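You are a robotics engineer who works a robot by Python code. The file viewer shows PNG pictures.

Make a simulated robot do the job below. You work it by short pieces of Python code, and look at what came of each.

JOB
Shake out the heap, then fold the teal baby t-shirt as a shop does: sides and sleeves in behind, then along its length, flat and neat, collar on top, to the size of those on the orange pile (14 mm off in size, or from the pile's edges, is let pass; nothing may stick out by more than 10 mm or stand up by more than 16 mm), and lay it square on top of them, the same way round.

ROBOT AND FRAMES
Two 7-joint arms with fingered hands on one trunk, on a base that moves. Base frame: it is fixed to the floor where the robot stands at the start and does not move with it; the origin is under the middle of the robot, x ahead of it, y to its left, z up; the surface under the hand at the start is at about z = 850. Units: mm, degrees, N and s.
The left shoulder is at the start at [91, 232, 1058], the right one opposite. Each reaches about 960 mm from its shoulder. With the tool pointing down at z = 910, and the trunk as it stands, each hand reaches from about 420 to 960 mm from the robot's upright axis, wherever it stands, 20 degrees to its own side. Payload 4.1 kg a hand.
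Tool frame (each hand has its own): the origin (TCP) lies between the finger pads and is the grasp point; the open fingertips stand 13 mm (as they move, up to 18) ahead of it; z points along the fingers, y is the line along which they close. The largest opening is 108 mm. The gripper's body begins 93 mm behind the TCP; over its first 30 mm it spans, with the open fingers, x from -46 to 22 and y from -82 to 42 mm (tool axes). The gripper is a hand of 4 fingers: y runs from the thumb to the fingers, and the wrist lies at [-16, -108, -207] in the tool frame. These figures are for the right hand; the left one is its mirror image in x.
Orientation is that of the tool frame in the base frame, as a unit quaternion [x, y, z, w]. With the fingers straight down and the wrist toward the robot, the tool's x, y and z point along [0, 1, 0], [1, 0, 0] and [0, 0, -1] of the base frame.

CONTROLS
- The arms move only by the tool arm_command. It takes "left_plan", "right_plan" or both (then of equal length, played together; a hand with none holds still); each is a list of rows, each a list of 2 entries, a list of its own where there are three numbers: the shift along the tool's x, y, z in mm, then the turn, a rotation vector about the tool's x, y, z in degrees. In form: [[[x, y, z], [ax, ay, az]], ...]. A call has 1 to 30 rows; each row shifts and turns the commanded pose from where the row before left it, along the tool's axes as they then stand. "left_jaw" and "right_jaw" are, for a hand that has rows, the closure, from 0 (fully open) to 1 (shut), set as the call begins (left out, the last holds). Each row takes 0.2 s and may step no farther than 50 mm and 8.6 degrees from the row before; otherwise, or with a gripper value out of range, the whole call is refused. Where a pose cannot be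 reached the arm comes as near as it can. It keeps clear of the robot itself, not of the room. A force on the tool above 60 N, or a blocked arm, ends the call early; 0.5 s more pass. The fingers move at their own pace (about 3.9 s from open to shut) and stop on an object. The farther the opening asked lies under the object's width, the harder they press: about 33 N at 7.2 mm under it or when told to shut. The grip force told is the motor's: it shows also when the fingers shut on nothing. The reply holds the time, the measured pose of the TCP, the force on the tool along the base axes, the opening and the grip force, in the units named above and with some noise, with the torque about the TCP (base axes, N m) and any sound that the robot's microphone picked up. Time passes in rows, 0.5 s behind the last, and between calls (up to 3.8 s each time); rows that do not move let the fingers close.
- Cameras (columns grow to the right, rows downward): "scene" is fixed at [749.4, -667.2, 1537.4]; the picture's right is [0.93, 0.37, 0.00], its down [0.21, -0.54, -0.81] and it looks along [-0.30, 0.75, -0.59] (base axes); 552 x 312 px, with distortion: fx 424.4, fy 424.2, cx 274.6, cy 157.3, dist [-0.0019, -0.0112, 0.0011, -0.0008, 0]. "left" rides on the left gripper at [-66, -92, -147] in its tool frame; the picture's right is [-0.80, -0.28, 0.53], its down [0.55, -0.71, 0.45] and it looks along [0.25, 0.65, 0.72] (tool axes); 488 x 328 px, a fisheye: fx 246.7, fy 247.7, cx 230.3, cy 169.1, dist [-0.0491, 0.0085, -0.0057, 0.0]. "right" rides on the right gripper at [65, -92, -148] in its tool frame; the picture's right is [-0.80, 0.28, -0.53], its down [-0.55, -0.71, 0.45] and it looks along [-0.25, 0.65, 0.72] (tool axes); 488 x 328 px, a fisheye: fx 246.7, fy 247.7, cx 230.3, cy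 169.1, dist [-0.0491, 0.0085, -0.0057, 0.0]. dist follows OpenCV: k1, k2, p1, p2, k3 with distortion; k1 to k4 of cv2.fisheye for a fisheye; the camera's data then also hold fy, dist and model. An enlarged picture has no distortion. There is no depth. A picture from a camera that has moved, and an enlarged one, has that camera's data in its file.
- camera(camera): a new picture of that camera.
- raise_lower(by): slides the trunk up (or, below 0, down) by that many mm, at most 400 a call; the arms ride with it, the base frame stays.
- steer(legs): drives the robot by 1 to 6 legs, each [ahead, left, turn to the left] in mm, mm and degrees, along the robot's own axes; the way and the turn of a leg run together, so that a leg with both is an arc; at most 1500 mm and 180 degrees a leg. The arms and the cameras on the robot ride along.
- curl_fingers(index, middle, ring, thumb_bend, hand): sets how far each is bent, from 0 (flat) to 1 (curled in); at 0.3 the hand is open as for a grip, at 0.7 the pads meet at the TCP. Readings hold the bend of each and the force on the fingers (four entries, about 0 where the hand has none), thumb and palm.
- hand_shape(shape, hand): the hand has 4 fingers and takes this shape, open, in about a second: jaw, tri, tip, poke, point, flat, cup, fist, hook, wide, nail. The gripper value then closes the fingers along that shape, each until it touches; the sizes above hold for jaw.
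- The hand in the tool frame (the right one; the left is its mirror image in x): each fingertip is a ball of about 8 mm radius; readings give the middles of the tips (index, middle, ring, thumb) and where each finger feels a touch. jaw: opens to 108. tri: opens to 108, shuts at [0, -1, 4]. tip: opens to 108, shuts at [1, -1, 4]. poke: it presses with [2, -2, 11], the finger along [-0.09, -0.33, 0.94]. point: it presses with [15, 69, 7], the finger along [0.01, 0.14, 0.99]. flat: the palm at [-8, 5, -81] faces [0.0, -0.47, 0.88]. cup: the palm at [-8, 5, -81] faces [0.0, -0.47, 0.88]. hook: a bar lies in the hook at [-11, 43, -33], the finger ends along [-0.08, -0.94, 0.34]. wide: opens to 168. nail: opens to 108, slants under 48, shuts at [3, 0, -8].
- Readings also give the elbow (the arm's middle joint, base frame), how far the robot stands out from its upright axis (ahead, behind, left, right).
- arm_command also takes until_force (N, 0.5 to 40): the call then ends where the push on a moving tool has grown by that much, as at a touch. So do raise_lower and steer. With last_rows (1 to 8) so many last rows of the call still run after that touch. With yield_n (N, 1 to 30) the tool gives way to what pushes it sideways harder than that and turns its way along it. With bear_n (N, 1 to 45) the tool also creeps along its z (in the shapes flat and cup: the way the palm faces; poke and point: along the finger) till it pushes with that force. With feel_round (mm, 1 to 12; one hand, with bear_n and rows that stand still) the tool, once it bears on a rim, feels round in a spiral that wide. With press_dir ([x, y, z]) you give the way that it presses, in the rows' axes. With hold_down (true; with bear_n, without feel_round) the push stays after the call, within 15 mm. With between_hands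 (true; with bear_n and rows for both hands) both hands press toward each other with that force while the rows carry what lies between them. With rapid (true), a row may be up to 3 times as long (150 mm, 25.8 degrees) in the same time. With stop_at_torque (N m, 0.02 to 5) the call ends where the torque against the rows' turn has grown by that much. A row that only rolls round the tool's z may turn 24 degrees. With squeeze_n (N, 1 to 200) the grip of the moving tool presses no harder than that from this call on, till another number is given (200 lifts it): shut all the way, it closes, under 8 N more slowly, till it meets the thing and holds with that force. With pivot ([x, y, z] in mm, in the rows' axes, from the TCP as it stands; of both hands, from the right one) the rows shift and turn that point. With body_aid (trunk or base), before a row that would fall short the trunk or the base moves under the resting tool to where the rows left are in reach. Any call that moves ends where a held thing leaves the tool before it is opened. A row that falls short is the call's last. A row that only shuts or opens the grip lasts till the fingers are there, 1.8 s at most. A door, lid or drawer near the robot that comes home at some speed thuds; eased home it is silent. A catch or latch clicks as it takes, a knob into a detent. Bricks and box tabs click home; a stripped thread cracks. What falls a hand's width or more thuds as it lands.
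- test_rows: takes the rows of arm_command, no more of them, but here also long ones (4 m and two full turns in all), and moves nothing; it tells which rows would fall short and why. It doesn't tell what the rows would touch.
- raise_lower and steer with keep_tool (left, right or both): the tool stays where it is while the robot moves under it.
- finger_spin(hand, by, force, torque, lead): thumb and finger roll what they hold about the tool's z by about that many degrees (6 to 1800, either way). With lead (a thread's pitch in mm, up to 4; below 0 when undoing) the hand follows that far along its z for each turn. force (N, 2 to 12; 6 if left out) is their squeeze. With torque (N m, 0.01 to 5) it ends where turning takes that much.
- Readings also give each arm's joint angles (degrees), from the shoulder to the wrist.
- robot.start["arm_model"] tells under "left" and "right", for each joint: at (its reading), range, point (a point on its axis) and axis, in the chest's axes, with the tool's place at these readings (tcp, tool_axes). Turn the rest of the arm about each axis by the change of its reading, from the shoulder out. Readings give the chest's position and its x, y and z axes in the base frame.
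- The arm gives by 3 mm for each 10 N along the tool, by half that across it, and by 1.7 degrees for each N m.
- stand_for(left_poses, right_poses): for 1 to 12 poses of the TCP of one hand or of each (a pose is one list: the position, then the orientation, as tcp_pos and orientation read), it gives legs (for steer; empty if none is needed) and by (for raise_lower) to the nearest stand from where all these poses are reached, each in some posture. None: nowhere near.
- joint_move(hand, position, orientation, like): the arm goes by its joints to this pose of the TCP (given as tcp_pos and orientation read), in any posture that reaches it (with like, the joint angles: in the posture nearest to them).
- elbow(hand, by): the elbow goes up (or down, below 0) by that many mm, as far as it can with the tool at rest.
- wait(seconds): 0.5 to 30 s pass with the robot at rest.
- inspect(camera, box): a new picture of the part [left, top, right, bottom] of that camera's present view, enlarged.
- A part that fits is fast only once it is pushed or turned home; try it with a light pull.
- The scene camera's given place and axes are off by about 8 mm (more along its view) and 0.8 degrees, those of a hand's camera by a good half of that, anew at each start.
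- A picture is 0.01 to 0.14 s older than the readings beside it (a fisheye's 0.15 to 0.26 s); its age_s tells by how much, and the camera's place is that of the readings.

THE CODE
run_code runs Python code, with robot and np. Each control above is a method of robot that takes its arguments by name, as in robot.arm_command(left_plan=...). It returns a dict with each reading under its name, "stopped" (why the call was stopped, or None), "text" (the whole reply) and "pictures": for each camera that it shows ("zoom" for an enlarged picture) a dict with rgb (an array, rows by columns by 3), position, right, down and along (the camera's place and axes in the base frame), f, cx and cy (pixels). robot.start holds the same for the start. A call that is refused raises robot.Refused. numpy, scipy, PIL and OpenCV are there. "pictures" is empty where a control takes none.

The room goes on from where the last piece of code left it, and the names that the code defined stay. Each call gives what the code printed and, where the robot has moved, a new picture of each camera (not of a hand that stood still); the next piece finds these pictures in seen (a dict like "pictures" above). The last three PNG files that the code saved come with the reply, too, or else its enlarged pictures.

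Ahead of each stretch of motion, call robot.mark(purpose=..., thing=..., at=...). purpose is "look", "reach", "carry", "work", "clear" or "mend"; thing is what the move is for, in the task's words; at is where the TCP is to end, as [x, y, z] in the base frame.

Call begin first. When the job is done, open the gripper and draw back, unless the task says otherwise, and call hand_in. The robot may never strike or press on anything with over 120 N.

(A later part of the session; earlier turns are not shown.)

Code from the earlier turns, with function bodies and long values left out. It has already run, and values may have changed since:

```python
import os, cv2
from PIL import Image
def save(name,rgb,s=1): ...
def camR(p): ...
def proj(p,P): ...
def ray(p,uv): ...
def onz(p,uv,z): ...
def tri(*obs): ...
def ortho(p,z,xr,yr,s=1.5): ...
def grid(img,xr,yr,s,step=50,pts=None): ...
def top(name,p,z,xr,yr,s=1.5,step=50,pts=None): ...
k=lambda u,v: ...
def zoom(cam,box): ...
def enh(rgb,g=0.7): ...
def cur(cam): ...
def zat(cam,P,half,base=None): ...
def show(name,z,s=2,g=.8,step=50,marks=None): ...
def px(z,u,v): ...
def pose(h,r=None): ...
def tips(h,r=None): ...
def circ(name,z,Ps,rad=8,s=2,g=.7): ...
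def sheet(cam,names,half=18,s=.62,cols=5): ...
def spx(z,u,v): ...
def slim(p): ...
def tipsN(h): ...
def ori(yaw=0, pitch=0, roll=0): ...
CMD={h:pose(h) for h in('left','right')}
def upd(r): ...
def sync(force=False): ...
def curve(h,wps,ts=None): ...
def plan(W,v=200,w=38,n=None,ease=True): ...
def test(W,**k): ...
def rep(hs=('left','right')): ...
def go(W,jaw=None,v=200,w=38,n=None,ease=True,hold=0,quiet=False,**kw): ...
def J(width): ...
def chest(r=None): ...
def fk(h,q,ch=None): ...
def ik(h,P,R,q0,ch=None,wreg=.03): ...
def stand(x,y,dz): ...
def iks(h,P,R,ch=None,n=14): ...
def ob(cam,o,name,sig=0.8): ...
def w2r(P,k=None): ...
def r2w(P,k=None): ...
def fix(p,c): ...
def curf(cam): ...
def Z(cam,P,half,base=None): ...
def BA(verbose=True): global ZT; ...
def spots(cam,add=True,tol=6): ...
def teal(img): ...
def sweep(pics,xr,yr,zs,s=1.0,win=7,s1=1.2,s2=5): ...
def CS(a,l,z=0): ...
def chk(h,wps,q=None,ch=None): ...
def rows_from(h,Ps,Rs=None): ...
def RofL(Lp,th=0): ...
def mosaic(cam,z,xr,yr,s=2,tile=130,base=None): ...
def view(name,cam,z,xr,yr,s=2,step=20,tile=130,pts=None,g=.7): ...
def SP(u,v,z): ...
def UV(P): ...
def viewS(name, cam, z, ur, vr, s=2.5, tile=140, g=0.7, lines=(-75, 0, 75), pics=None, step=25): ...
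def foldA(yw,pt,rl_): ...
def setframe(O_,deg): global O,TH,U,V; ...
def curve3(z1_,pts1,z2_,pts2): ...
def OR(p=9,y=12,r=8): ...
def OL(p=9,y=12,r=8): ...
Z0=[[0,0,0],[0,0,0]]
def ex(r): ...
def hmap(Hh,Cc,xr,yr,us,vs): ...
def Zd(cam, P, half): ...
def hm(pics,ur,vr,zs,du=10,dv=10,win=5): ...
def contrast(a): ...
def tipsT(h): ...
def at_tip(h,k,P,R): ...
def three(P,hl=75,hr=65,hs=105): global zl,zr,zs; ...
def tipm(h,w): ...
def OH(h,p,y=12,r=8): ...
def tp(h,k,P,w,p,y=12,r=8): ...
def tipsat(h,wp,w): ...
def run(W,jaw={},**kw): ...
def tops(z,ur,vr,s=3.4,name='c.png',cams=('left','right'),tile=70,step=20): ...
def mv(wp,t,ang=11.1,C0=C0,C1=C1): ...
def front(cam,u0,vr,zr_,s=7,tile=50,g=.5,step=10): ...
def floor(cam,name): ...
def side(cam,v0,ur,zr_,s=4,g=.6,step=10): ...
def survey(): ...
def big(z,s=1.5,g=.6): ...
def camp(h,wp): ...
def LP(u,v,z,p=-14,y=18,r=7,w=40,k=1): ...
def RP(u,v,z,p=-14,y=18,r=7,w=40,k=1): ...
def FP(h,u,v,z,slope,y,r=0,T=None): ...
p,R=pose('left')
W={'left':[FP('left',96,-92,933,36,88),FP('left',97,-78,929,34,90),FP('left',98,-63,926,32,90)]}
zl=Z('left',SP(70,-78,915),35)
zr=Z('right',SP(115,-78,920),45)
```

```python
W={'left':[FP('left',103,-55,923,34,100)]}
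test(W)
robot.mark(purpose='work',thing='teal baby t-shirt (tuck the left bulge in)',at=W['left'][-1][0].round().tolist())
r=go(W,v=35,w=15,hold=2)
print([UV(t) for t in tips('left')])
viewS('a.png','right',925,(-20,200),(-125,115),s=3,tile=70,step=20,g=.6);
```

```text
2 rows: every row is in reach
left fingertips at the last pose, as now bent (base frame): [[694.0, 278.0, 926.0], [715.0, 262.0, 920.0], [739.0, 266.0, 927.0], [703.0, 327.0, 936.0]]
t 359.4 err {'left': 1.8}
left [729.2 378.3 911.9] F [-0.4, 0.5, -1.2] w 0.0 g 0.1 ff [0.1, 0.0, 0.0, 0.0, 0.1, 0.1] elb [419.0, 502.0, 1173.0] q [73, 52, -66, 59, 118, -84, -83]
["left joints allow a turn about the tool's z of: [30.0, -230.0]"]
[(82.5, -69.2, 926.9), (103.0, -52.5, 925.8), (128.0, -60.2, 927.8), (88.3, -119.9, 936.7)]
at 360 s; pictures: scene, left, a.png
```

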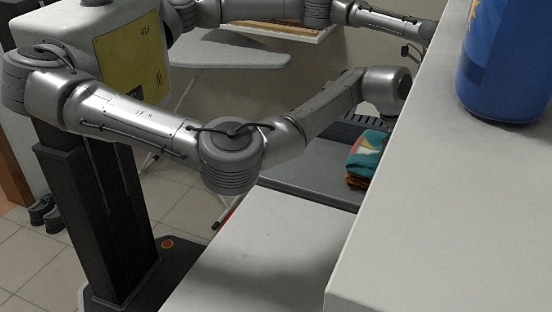

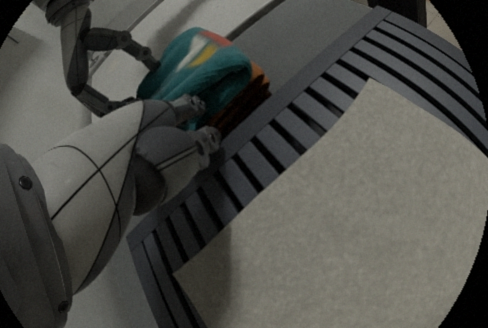

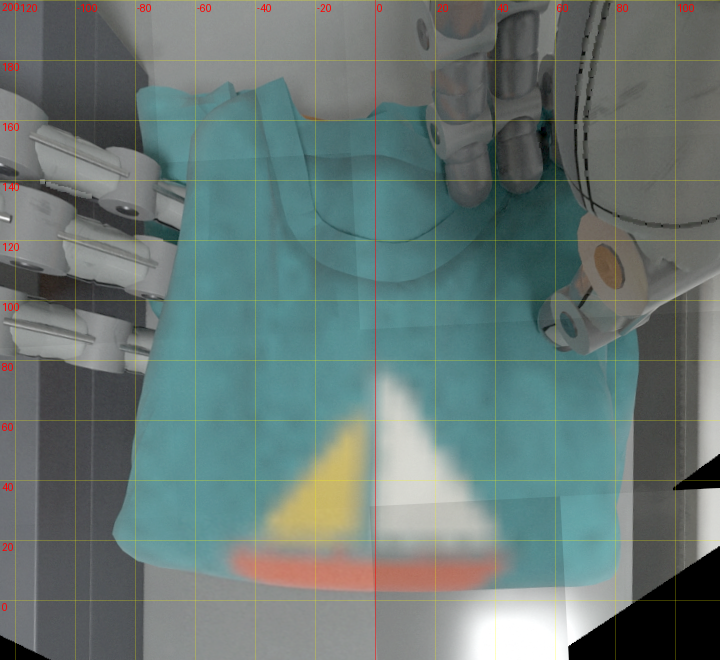

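```python
W={'left':[FP('left',102,-58,932,34,98),FP('left',99,-84,944,35,93),FP('left',95,-112,968,38,88)]}
robot.mark(purpose='clear',thing='teal baby t-shirt (left side)',at=W['left'][-1][0].round().tolist())
r=go(W,v=70,w=20,hold=1)
viewS('c.png','right',930,(-20,200),(-125,115),s=4,tile=70,step=20,g=.6);
three(SP(88,-70,930),70,70,150); os.remove('b.png')
```

```text
t 362.1 err {'left': 2.8}
left [698.4 437.2 964.4] F [1.0, -0.1, -2.2] w 0.0 g 0.2 ff [0.1, 0.0, 0.1, 0.0, 0.0, 0.0] elb [371.0, 563.0, 1208.0] q [73, 65, -65, 74, 116, -80, -68]
["left joints allow a turn about the tool's z of: [110.0, -220.0]"]
at 362 s; pictures: scene, left, c.png, a.png
```

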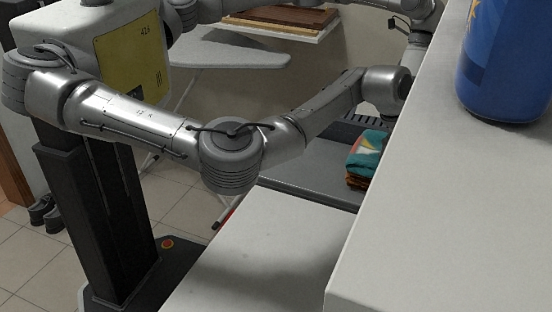

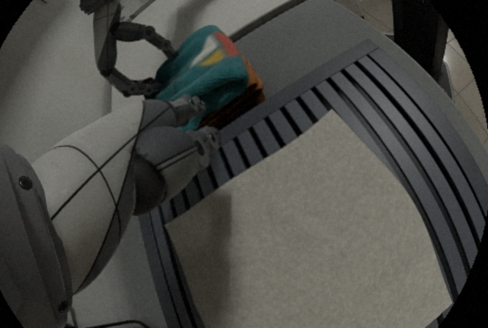

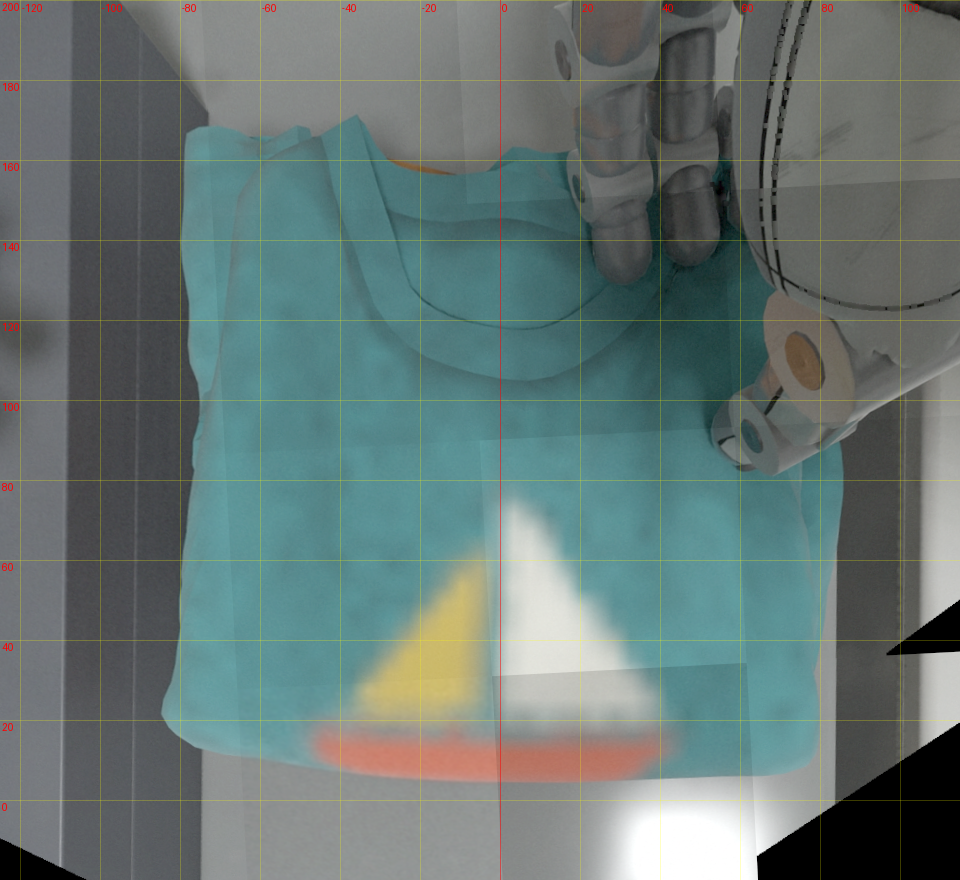

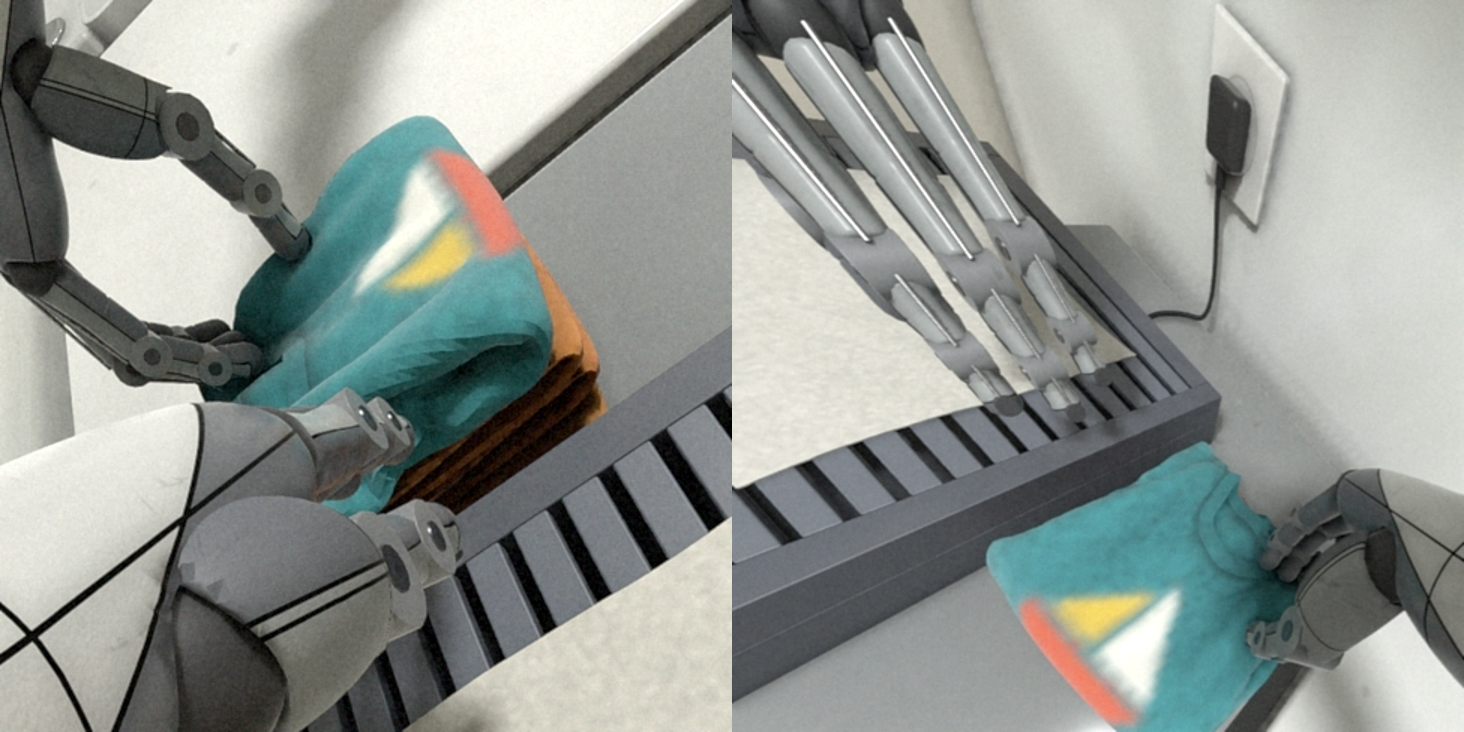

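```python
W={'left':[FP('left',108,-75,975,38,86),FP('left',116,-42,962,38,84),FP('left',116,-42,940,38,84),FP('left',116,-52,930,38,84)]}
robot.mark(purpose='work',thing='teal baby t-shirt (smooth and press the left side)',at=W['left'][-1][0].round().tolist())
r=go(W,v=90,w=20)
viewS('a.png','right',930,(-20,200),(-125,115),s=3,tile=70,step=20,g=.6);
def press(hs,N=10,rows=6):
    a={h+'_plan':[Z0]*rows for h in hs}
    d=CMD[hs[0]][1].inv().apply([0,0,-1.])
    r=upd(robot.arm_command(**a,bear_n=N,press_dir=d.round(4).tolist())); sync(True); rep(hs); ex(r)
    print([[UV(t) for t in tips(h)] for h in hs]); return r
print(Z0)
```

```text
t 364.2 err {'left': 1.7}
left [708.5 374.8 927.4] F [0.8, -0.1, -0.2] w 0.0 g 0.3 ff [0.0, 0.1, 0.0, 0.1, 0.0, 0.0] elb [389.0, 544.0, 1193.0] q [73, 60, -69, 78, 113, -72, -59]
["left joints allow a turn about the tool's z of: [120.0, -150.0]"]
[[0, 0, 0], [0, 0, 0]]
at 364 s; pictures: scene, left, a.png
```

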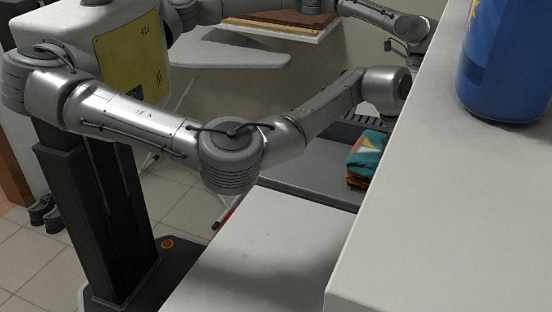

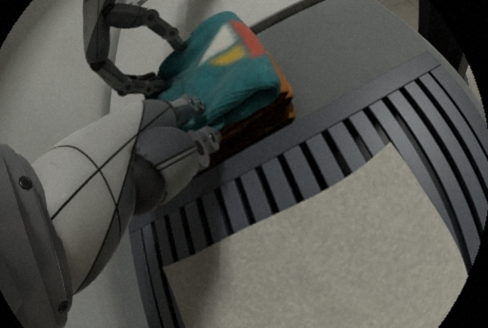

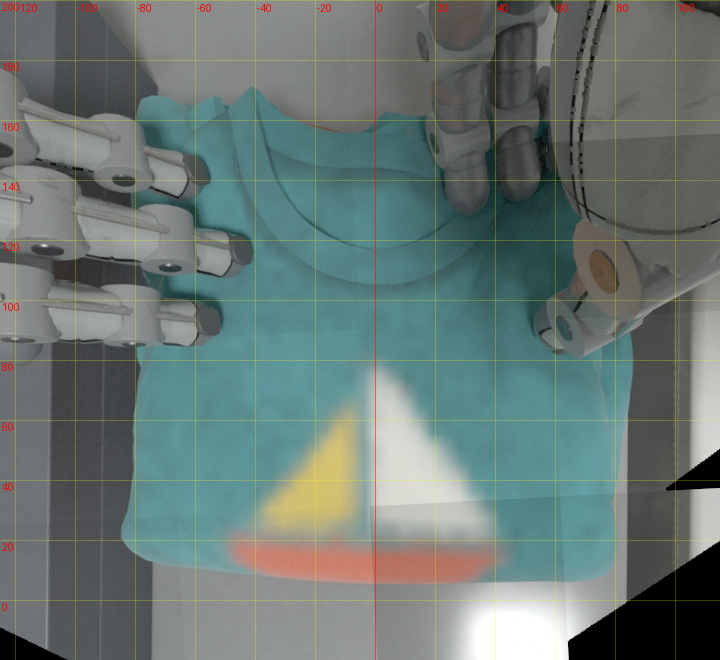

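```python
robot.mark(purpose='work',thing='teal baby t-shirt (press the left side flat)',at=(pose('left')[0]-[0,0,10]).round().tolist())
r=press(['left'],10,7)
viewS('c.png','right',925,(-20,200),(-125,115),s=3,tile=70,step=20,g=.6);
three(SP(88,-60,930),70,70,150); os.remove('b.png')
```

```text
left [708.6 373.7 917.8] F [1.6, 0.7, 8.4] w 0.0 g 0.0 ff [0.0, 0.0, 0.0, 0.0, 0.0, 0.0] elb [387.0, 546.0, 1185.0] q [72, 60, -68, 77, 114, -71, -60]
[]
[[(90.1, -58.2, 928.9), (115.4, -50.9, 924.0), (138.0, -62.7, 929.2), (83.3, -108.5, 940.2)]]
at 366 s; pictures: scene, left, c.png, a.png
```

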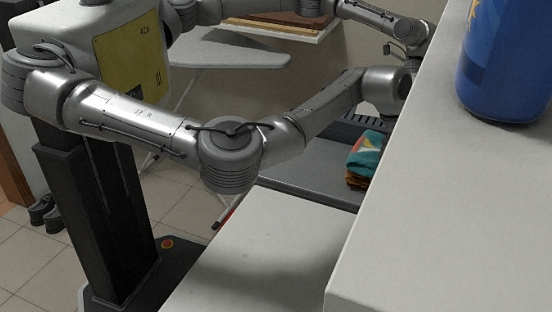

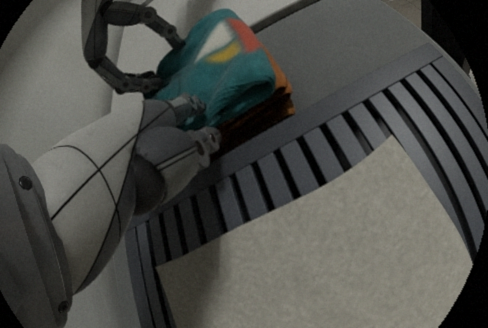

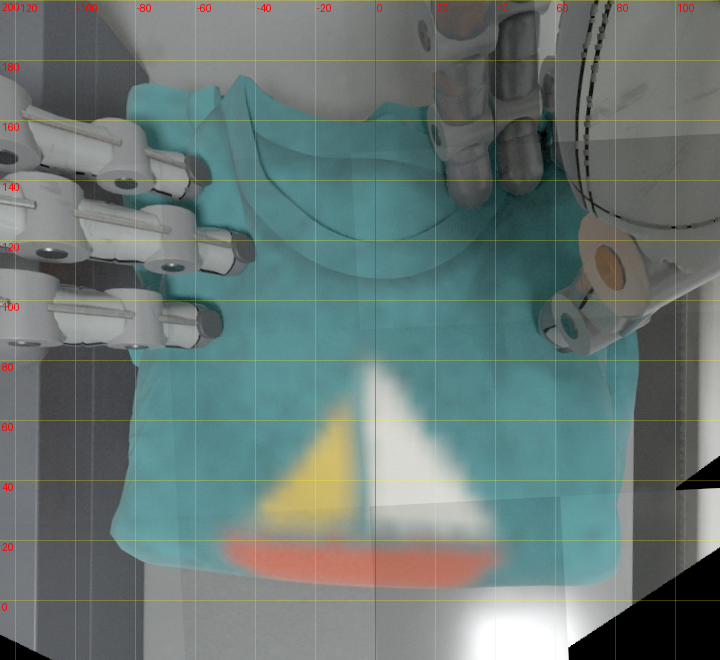

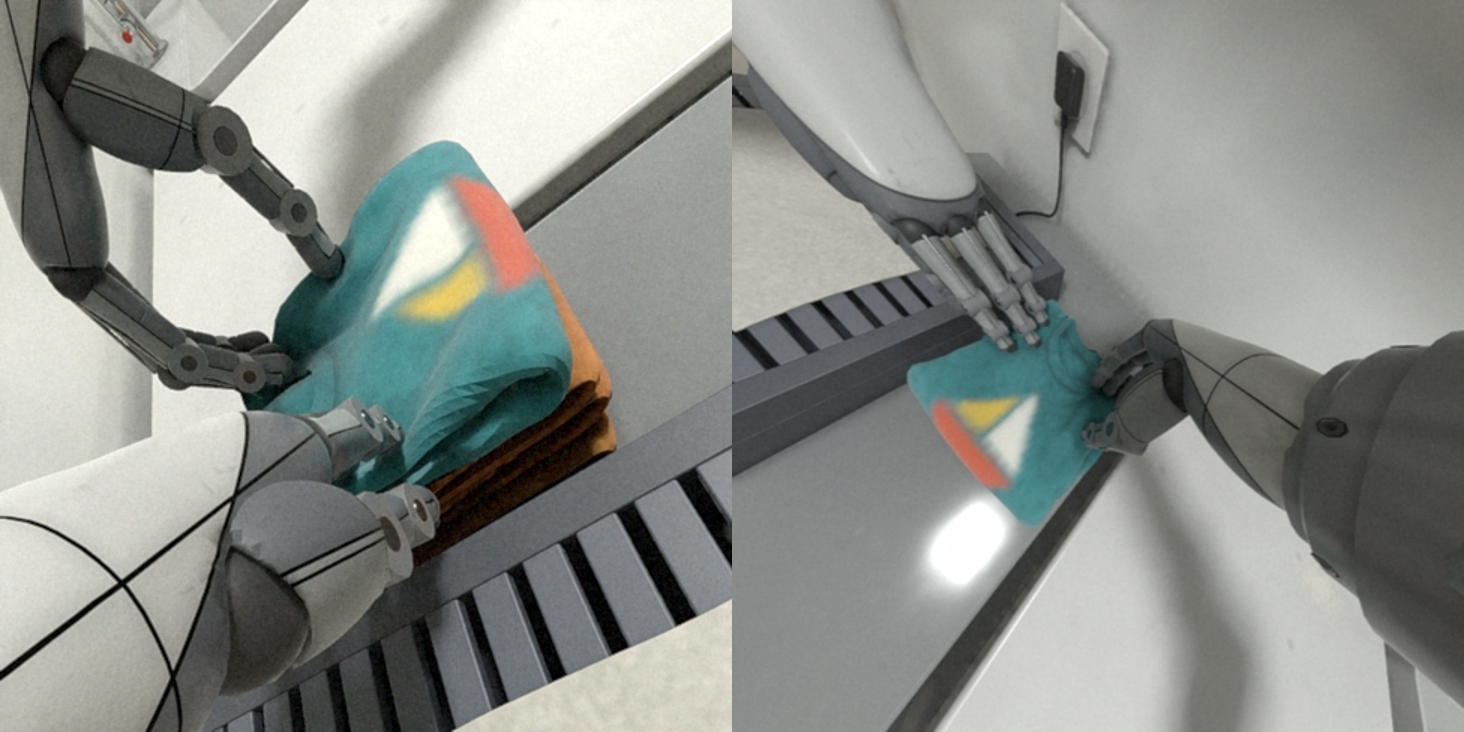

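```python
W={'left':[FP('left',112,-52,958,38,84),FP('left',56,-54,964,38,85),FP('left',50,-54,945,36,86),FP('left',47,-54,932,36,86)]}
robot.mark(purpose='work',thing='teal baby t-shirt (press the left side flat)',at=W['left'][-1][0].round().tolist())
r=go(W,v=110,w=20,quiet=True)
r=press(['left'],10,7)
viewS('c.png','right',930,(-20,200),(-125,115),s=3,tile=70,step=20,g=.6);
three(SP(70,-60,930),70,70,150); os.remove('b.png')
```

```text
["left joints allow a turn about the tool's z of: [120.0, -190.0]"]
left [644.8 379.8 916.3] F [-0.3, 0.1, 8.9] w 103.8 g 0.2 ff [0.0, 0.1, 0.0, 0.0, 0.0, 0.0] elb [343.0, 589.0, 1194.0] q [69, 69, -68, 93, 115, -67, -57]
[]
[[(22.7, -62.3, 927.9), (47.4, -50.9, 924.8), (70.5, -61.6, 930.2), (17.6, -111.8, 939.3)]]
at 370 s; pictures: scene, left, c.png, a.png
```

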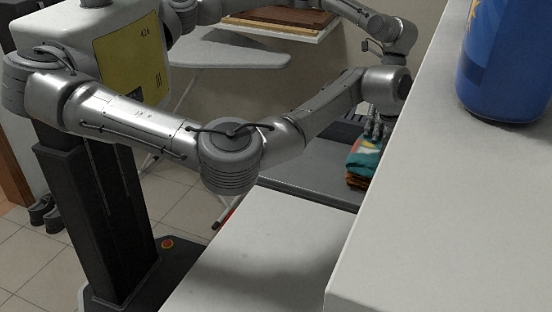

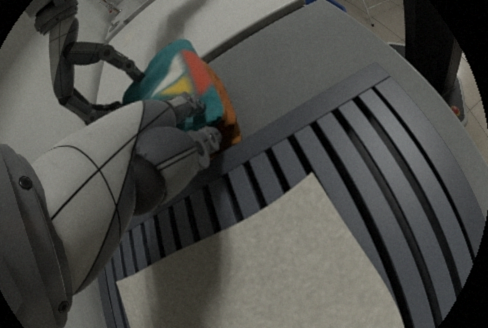

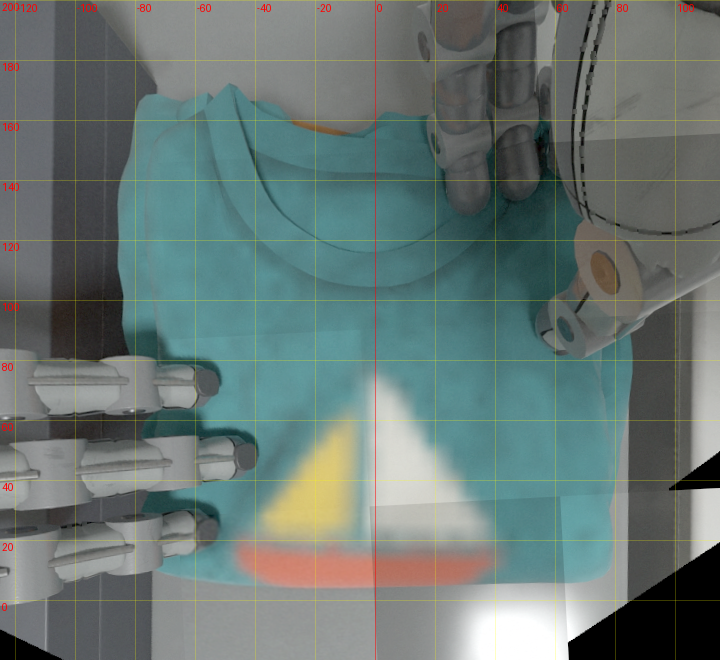

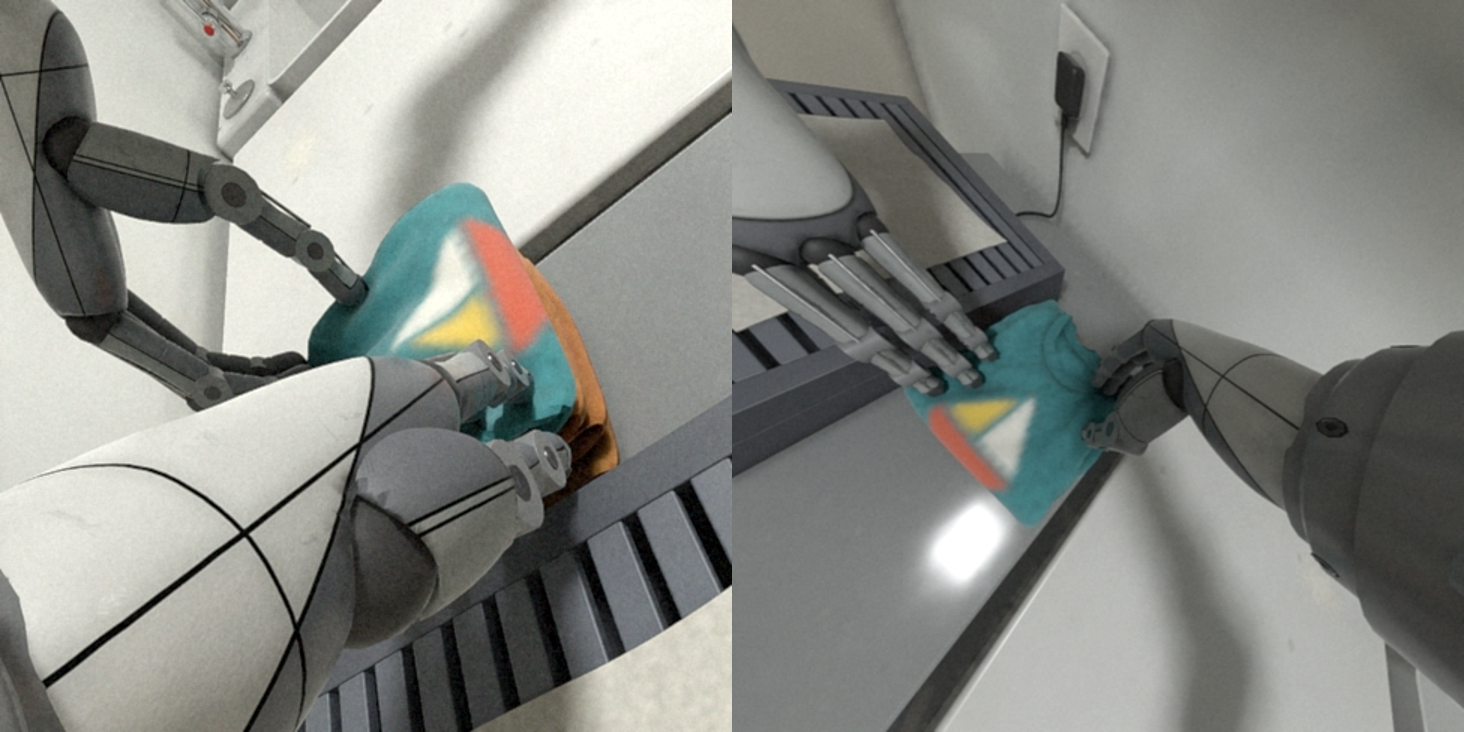

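```python
print([UV(t) for t in tips('right')])
for sl,y in ((38,85),(38,75),(45,85)):
    W={'right':[RP(140,54,968,p=-12,y=20),FP('right',84,114,975,sl+5,y),FP('right',84,100,928,sl,y),FP('right',84,68,925,sl,y)]}
    print(sl,y,UV(W['right'][-1][0]),UV(camp('right',W['right'][-1])),end=' '); test(W)
a=side('scene',78,(-20,100),(880,965),s=7); Image.fromarray(a).save('a.png')
```

```text
[(136.5, 31.8, 927.2), (143.8, 48.2, 925.0), (150.1, 64.9, 925.7), (89.3, 59.2, 940.9)]
38 85 (62.7, 183.4, 923.9) (-7.8, 242.6, 1084.6) 13 rows: every row is in reach
right fingertips at the last pose, as now bent (base frame): [[657.0, 53.0, 913.0], [675.0, 51.0, 912.0], [693.0, 50.0, 916.0], [659.0, -3.0, 923.0]]
38 75 (42.9, 178.0, 923.9) (-36.7, 224.0, 1084.6) 12 rows: every row is in reach
right fingertips at the last pose, as now bent (base frame): [[642.0, 60.0, 913.0], [660.0, 55.0, 912.0], [677.0, 50.0, 916.0], [635.0, 5.0, 923.0]]
45 85 (62.7, 182.7, 938.1) (-6.0, 221.9, 1105.6) 14 rows: every row is in reach
right fingertips at the last pose, as now bent (base frame): [[657.0, 53.0, 924.0], [675.0, 51.0, 923.0], [693.0, 50.0, 927.0], [659.0, -2.0, 941.0]]
at 370 s; pictures: scene, a.png
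```

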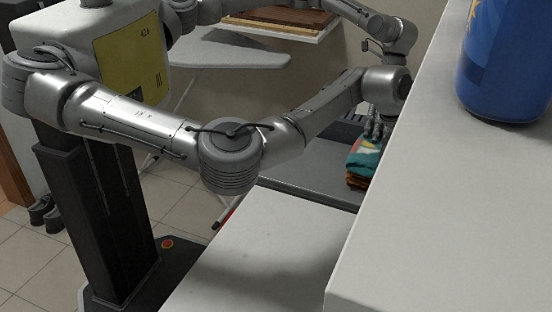

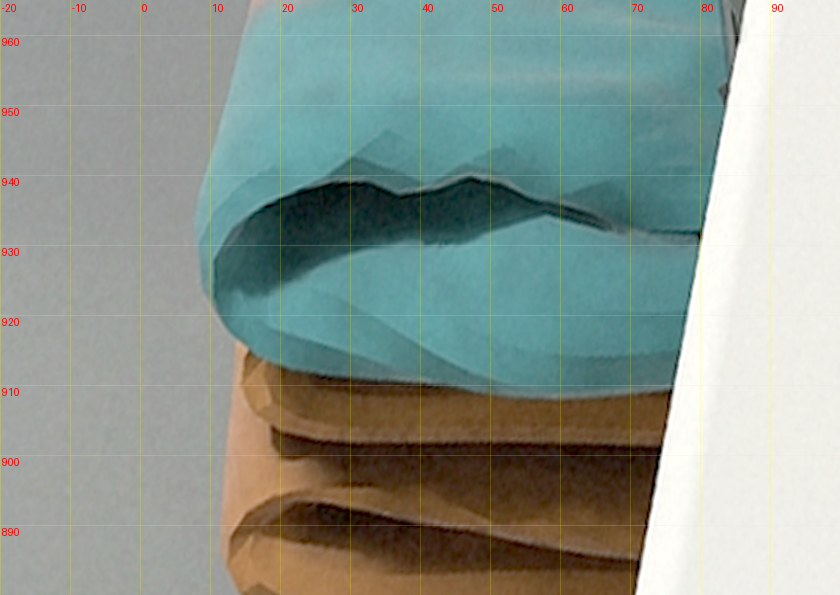

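```python
sync(True)
W={'right':[RP(143,50,968,p=-13,y=20),FP('right',82,118,975,42,85)]}
robot.mark(purpose='reach',thing='teal baby t-shirt (right side)',at=W['right'][-1][0].round().tolist())
r=go(W,v=170,w=36)
r=upd(robot.hand_shape(shape='flat',hand='right')); rep()
print([UV(t) for t in tips('right')])
three(SP(88,50,930),80,80,150)
tops(925,(-10,190),(20,120),s=4.5,name='c.png',tile=50,step=10)
```

```text
t 373.7 err {'right': 2.6}
right [656.9 -23.8 979.5] F [0.9, 0.9, 0.9] w 40.5 g 0.0 ff [0.1, 0.0, 0.0, 0.1, 0.1, 0.0] elb [437.0, -334.0, 1146.0] q [72, 42, -55, 96, 90, -81, -17]
["right joints allow a turn about the tool's z of: [210.0, -90.0]"]
left [644.7 378.2 917.1] F [-0.5, -1.4, 10.7] w 0.0 g 0.0 ff [0.0, 0.0, 0.0, 0.0, 0.1, 0.0] elb [342.0, 590.0, 1196.0] q [68, 70, -68, 93, 115, -66, -57]
right [656.8 -23.6 979.7] F [0.9, 1.0, 1.0] w 103.8 g 0.1 ff [0.1, 0.0, 0.1, 0.0, 0.1, 0.0] elb [437.0, -334.0, 1147.0] q [72, 42, -55, 96, 90, -81, -17]
[(57.4, 129.9, 977.7), (82.6, 121.9, 970.2), (105.5, 135.8, 974.0), (52.3, 176.0, 993.9)]
at 375 s; pictures: scene, right, left, a.png, b.png, c.png
```

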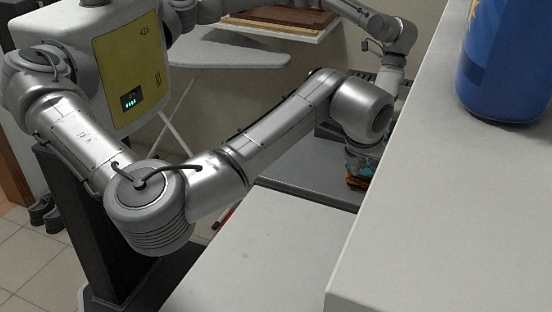

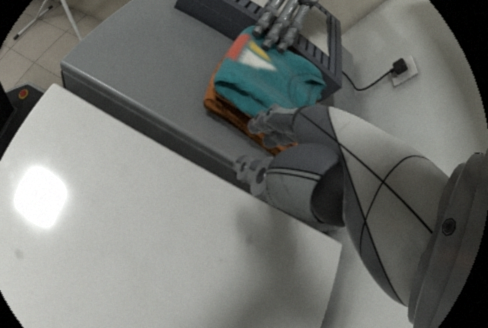

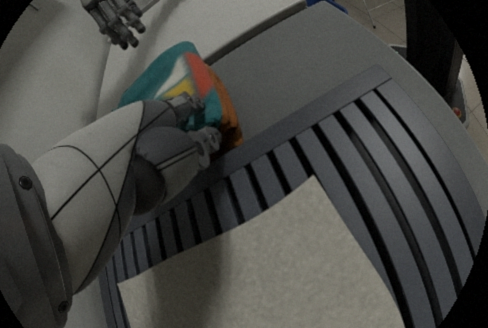

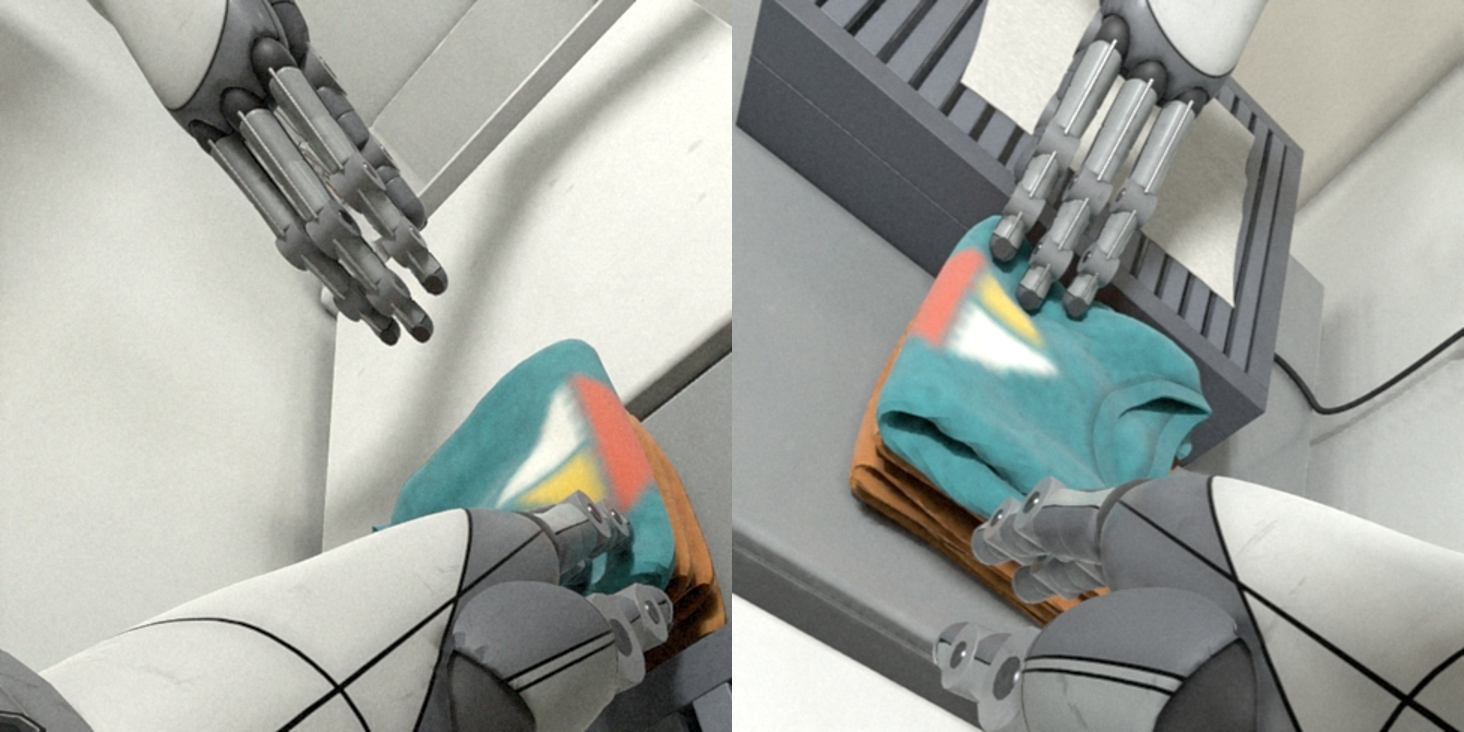

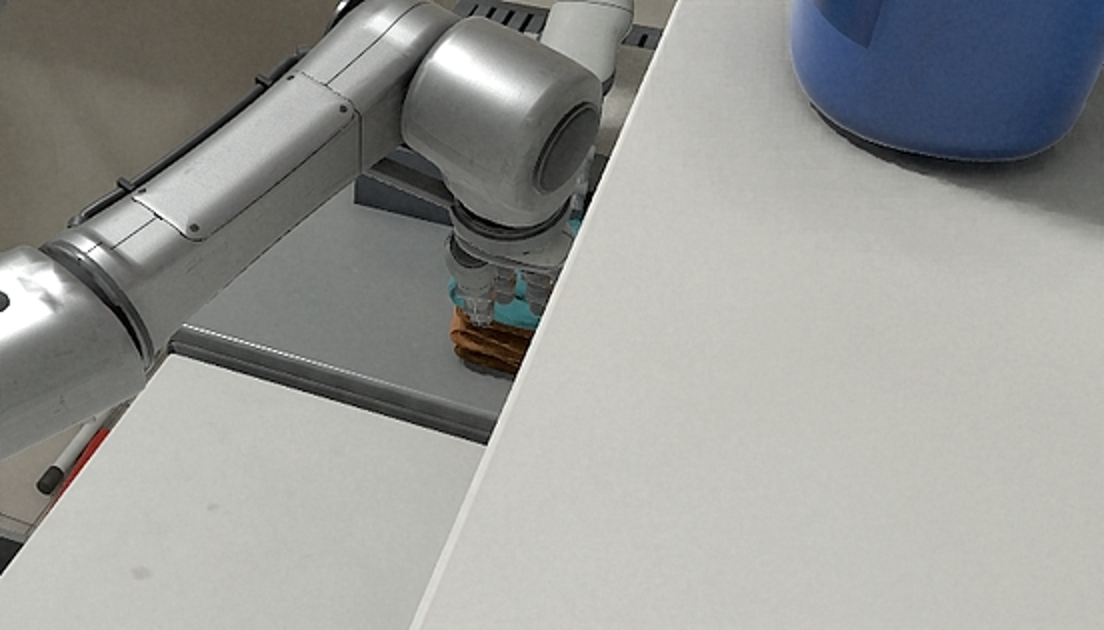

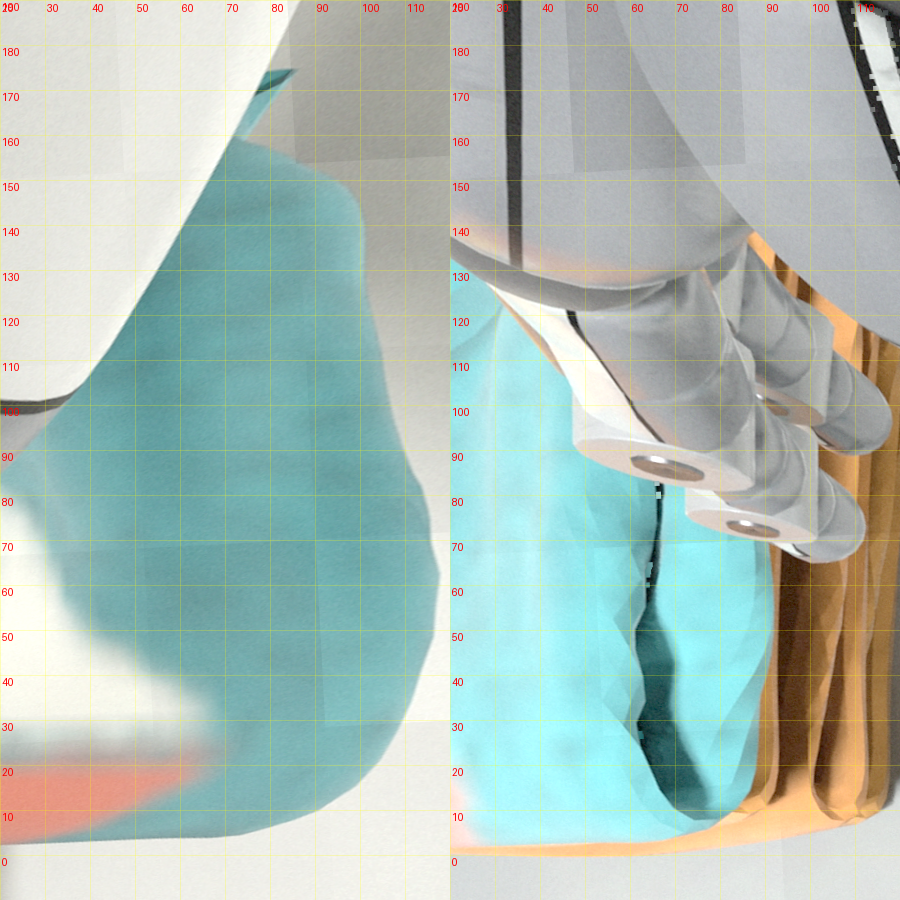

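```python
W={'right':[FP('right',80,112,945,30,88),FP('right',80,101,930,26,90),FP('right',80,86,928,25,90),FP('right',80,67,927,25,90)]}
test(W)
robot.mark(purpose='work',thing='teal baby t-shirt (tuck the right side in)',at=W['right'][-1][0].round().tolist())
r=go(W,v=45,w=20,hold=1)
print([UV(t) for t in tips('right')])
three(SP(80,60,930),70,70,130)
```

```text
5 rows: every row is in reach
right fingertips at the last pose, as now bent (base frame): [[660.0, 129.0, 925.0], [686.0, 139.0, 921.0], [708.0, 125.0, 921.0], [656.0, 80.0, 928.0]]
t 377.9 err {'right': 2.4}
right [667.3  28.9 897.2] F [0.4, -1.7, 0.7] w 103.8 g 0.1 ff [0.0, 0.0, 0.0, 0.0, 0.1, 0.0] elb [422.0, -322.0, 1067.0] q [61, 36, -51, 91, 90, -67, -31]
["right joints allow a turn about the tool's z of: [190.0, -140.0]"]
[(56.0, 77.7, 929.8), (79.4, 66.2, 923.4), (104.2, 76.6, 927.1), (54.8, 129.1, 929.3)]
at 378 s; pictures: scene, right, a.png, b.png
```

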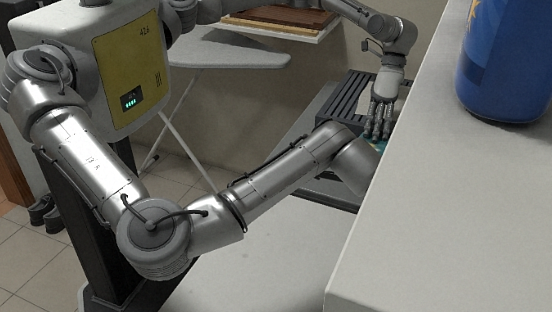

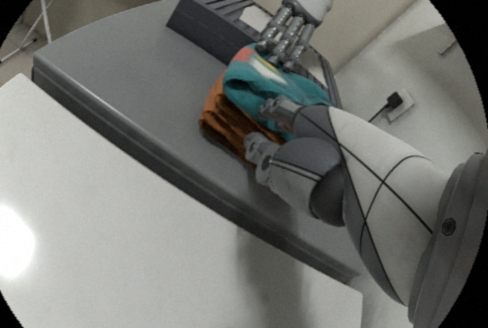

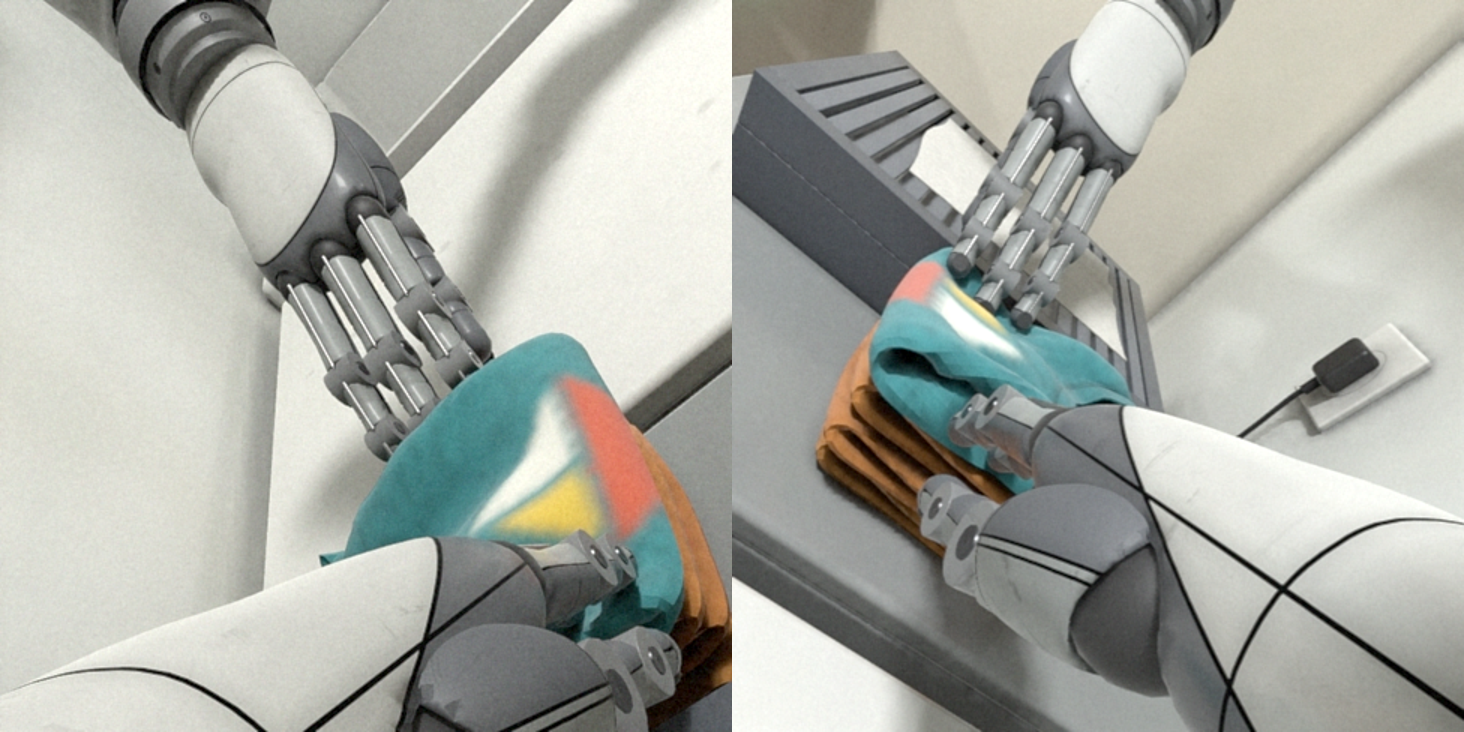

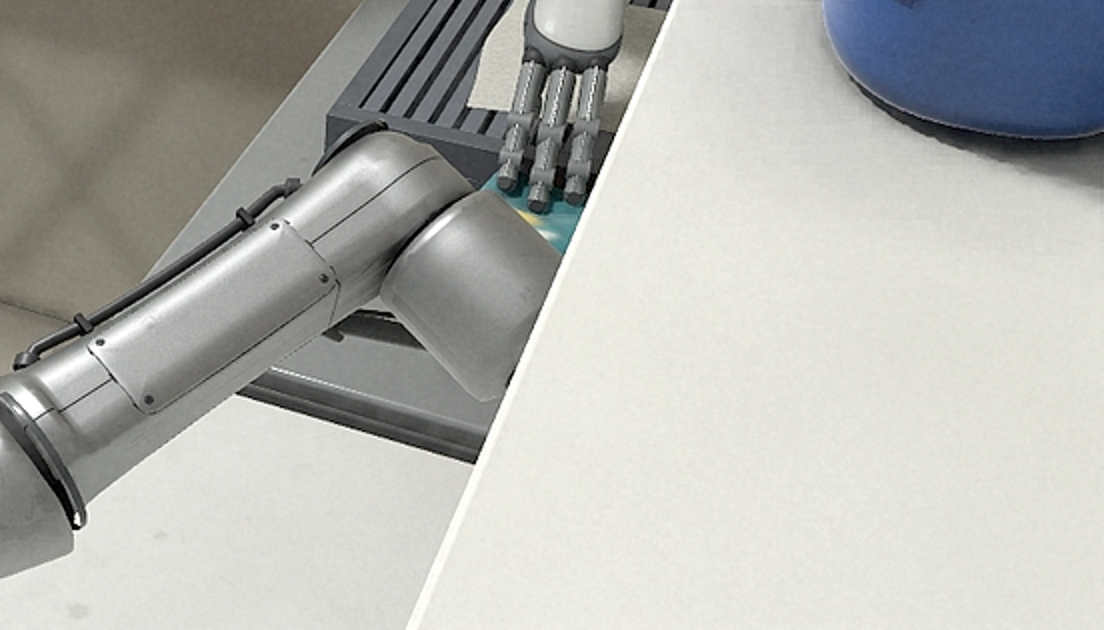

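```python
W={'right':[FP('right',80,63,929,25,90)]}
r=go(W,n=2,quiet=True)
W={'right':[FP('right',80,68,936,26,90),FP('right',78,92,946,28,89),FP('right',62,96,972,32,88)]}
robot.mark(purpose='clear',thing='teal baby t-shirt (right side)',at=W['right'][-1][0].round().tolist())
r=go(W,v=70,w=20,hold=1)
a=side('right',-62,(-15,190),(890,975),s=5); b=side('left',62,(-15,190),(890,975),s=5); c=side('right',78,(-15,190),(880,965),s=5)
Image.fromarray(np.vstack([a,b,c])).save('a.png')
print(UV(Z('left',SP(80,0,930),50)['position']),UV(Z('right',SP(80,0,930),50)['position']))
```

```text
["right joints allow a turn about the tool's z of: [190.0, -140.0]"]
t 380.3 err {'right': 2.9}
right [ 6.439e+02 -8.000e-01  9.558e+02] F [0.7, 0.5, 0.3] w 103.8 g 0.0 ff [0.0, 0.0, 0.0, 0.1, 0.0, 0.0] elb [423.0, -349.0, 1111.0] q [66, 42, -52, 100, 90, -73, -21]
["right joints allow a turn about the tool's z of: [180.0, -150.0]"]
(-39.3, -237.7, 1077.2) (-21.8, 287.8, 1107.7)
at 380 s; pictures: scene, right, a.png
```

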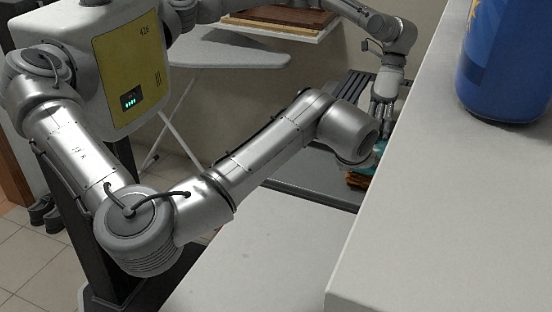

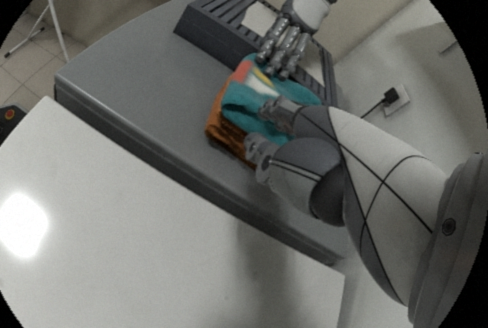

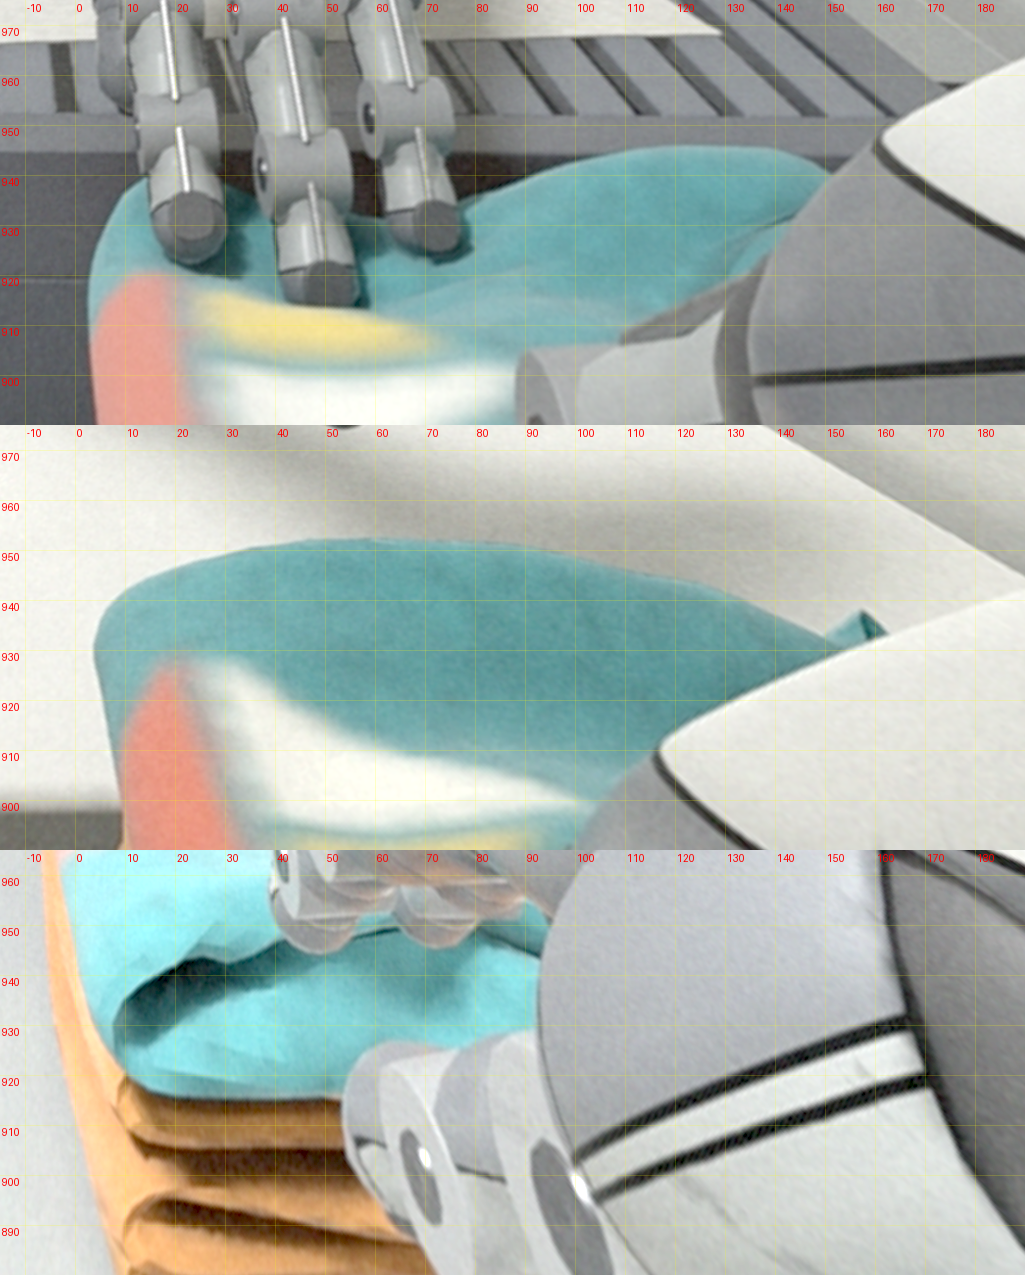

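```python
W={'right':[FP('right',52,58,975,18,89),FP('right',50,53,952,12,90),FP('right',50,46,934,10,90)]}
wp=W['right'][-1]; print(UV(wp[0]),UV(camp('right',wp)),UV(wp[0]+wp[1].apply([-16,-108,-207])),UV(wp[0]+wp[1].apply([14.5,52.4,-30.3])),UV(wp[0]+wp[1].apply([0,-56,-100])))
test(W)
```

```text
(38.8, 148.7, 878.1) (-26.2, 281.6, 989.5) (54.8, 315.3, 1041.6) (24.3, 108.2, 923.2) (38.8, 232.8, 955.9)
5 rows: every row is in reach
right fingertips at the last pose, as now bent (base frame): [[631.0, 154.0, 934.0], [656.0, 165.0, 931.0], [679.0, 153.0, 932.0], [628.0, 104.0, 921.0]]
at 380 s; pictures: scene
```

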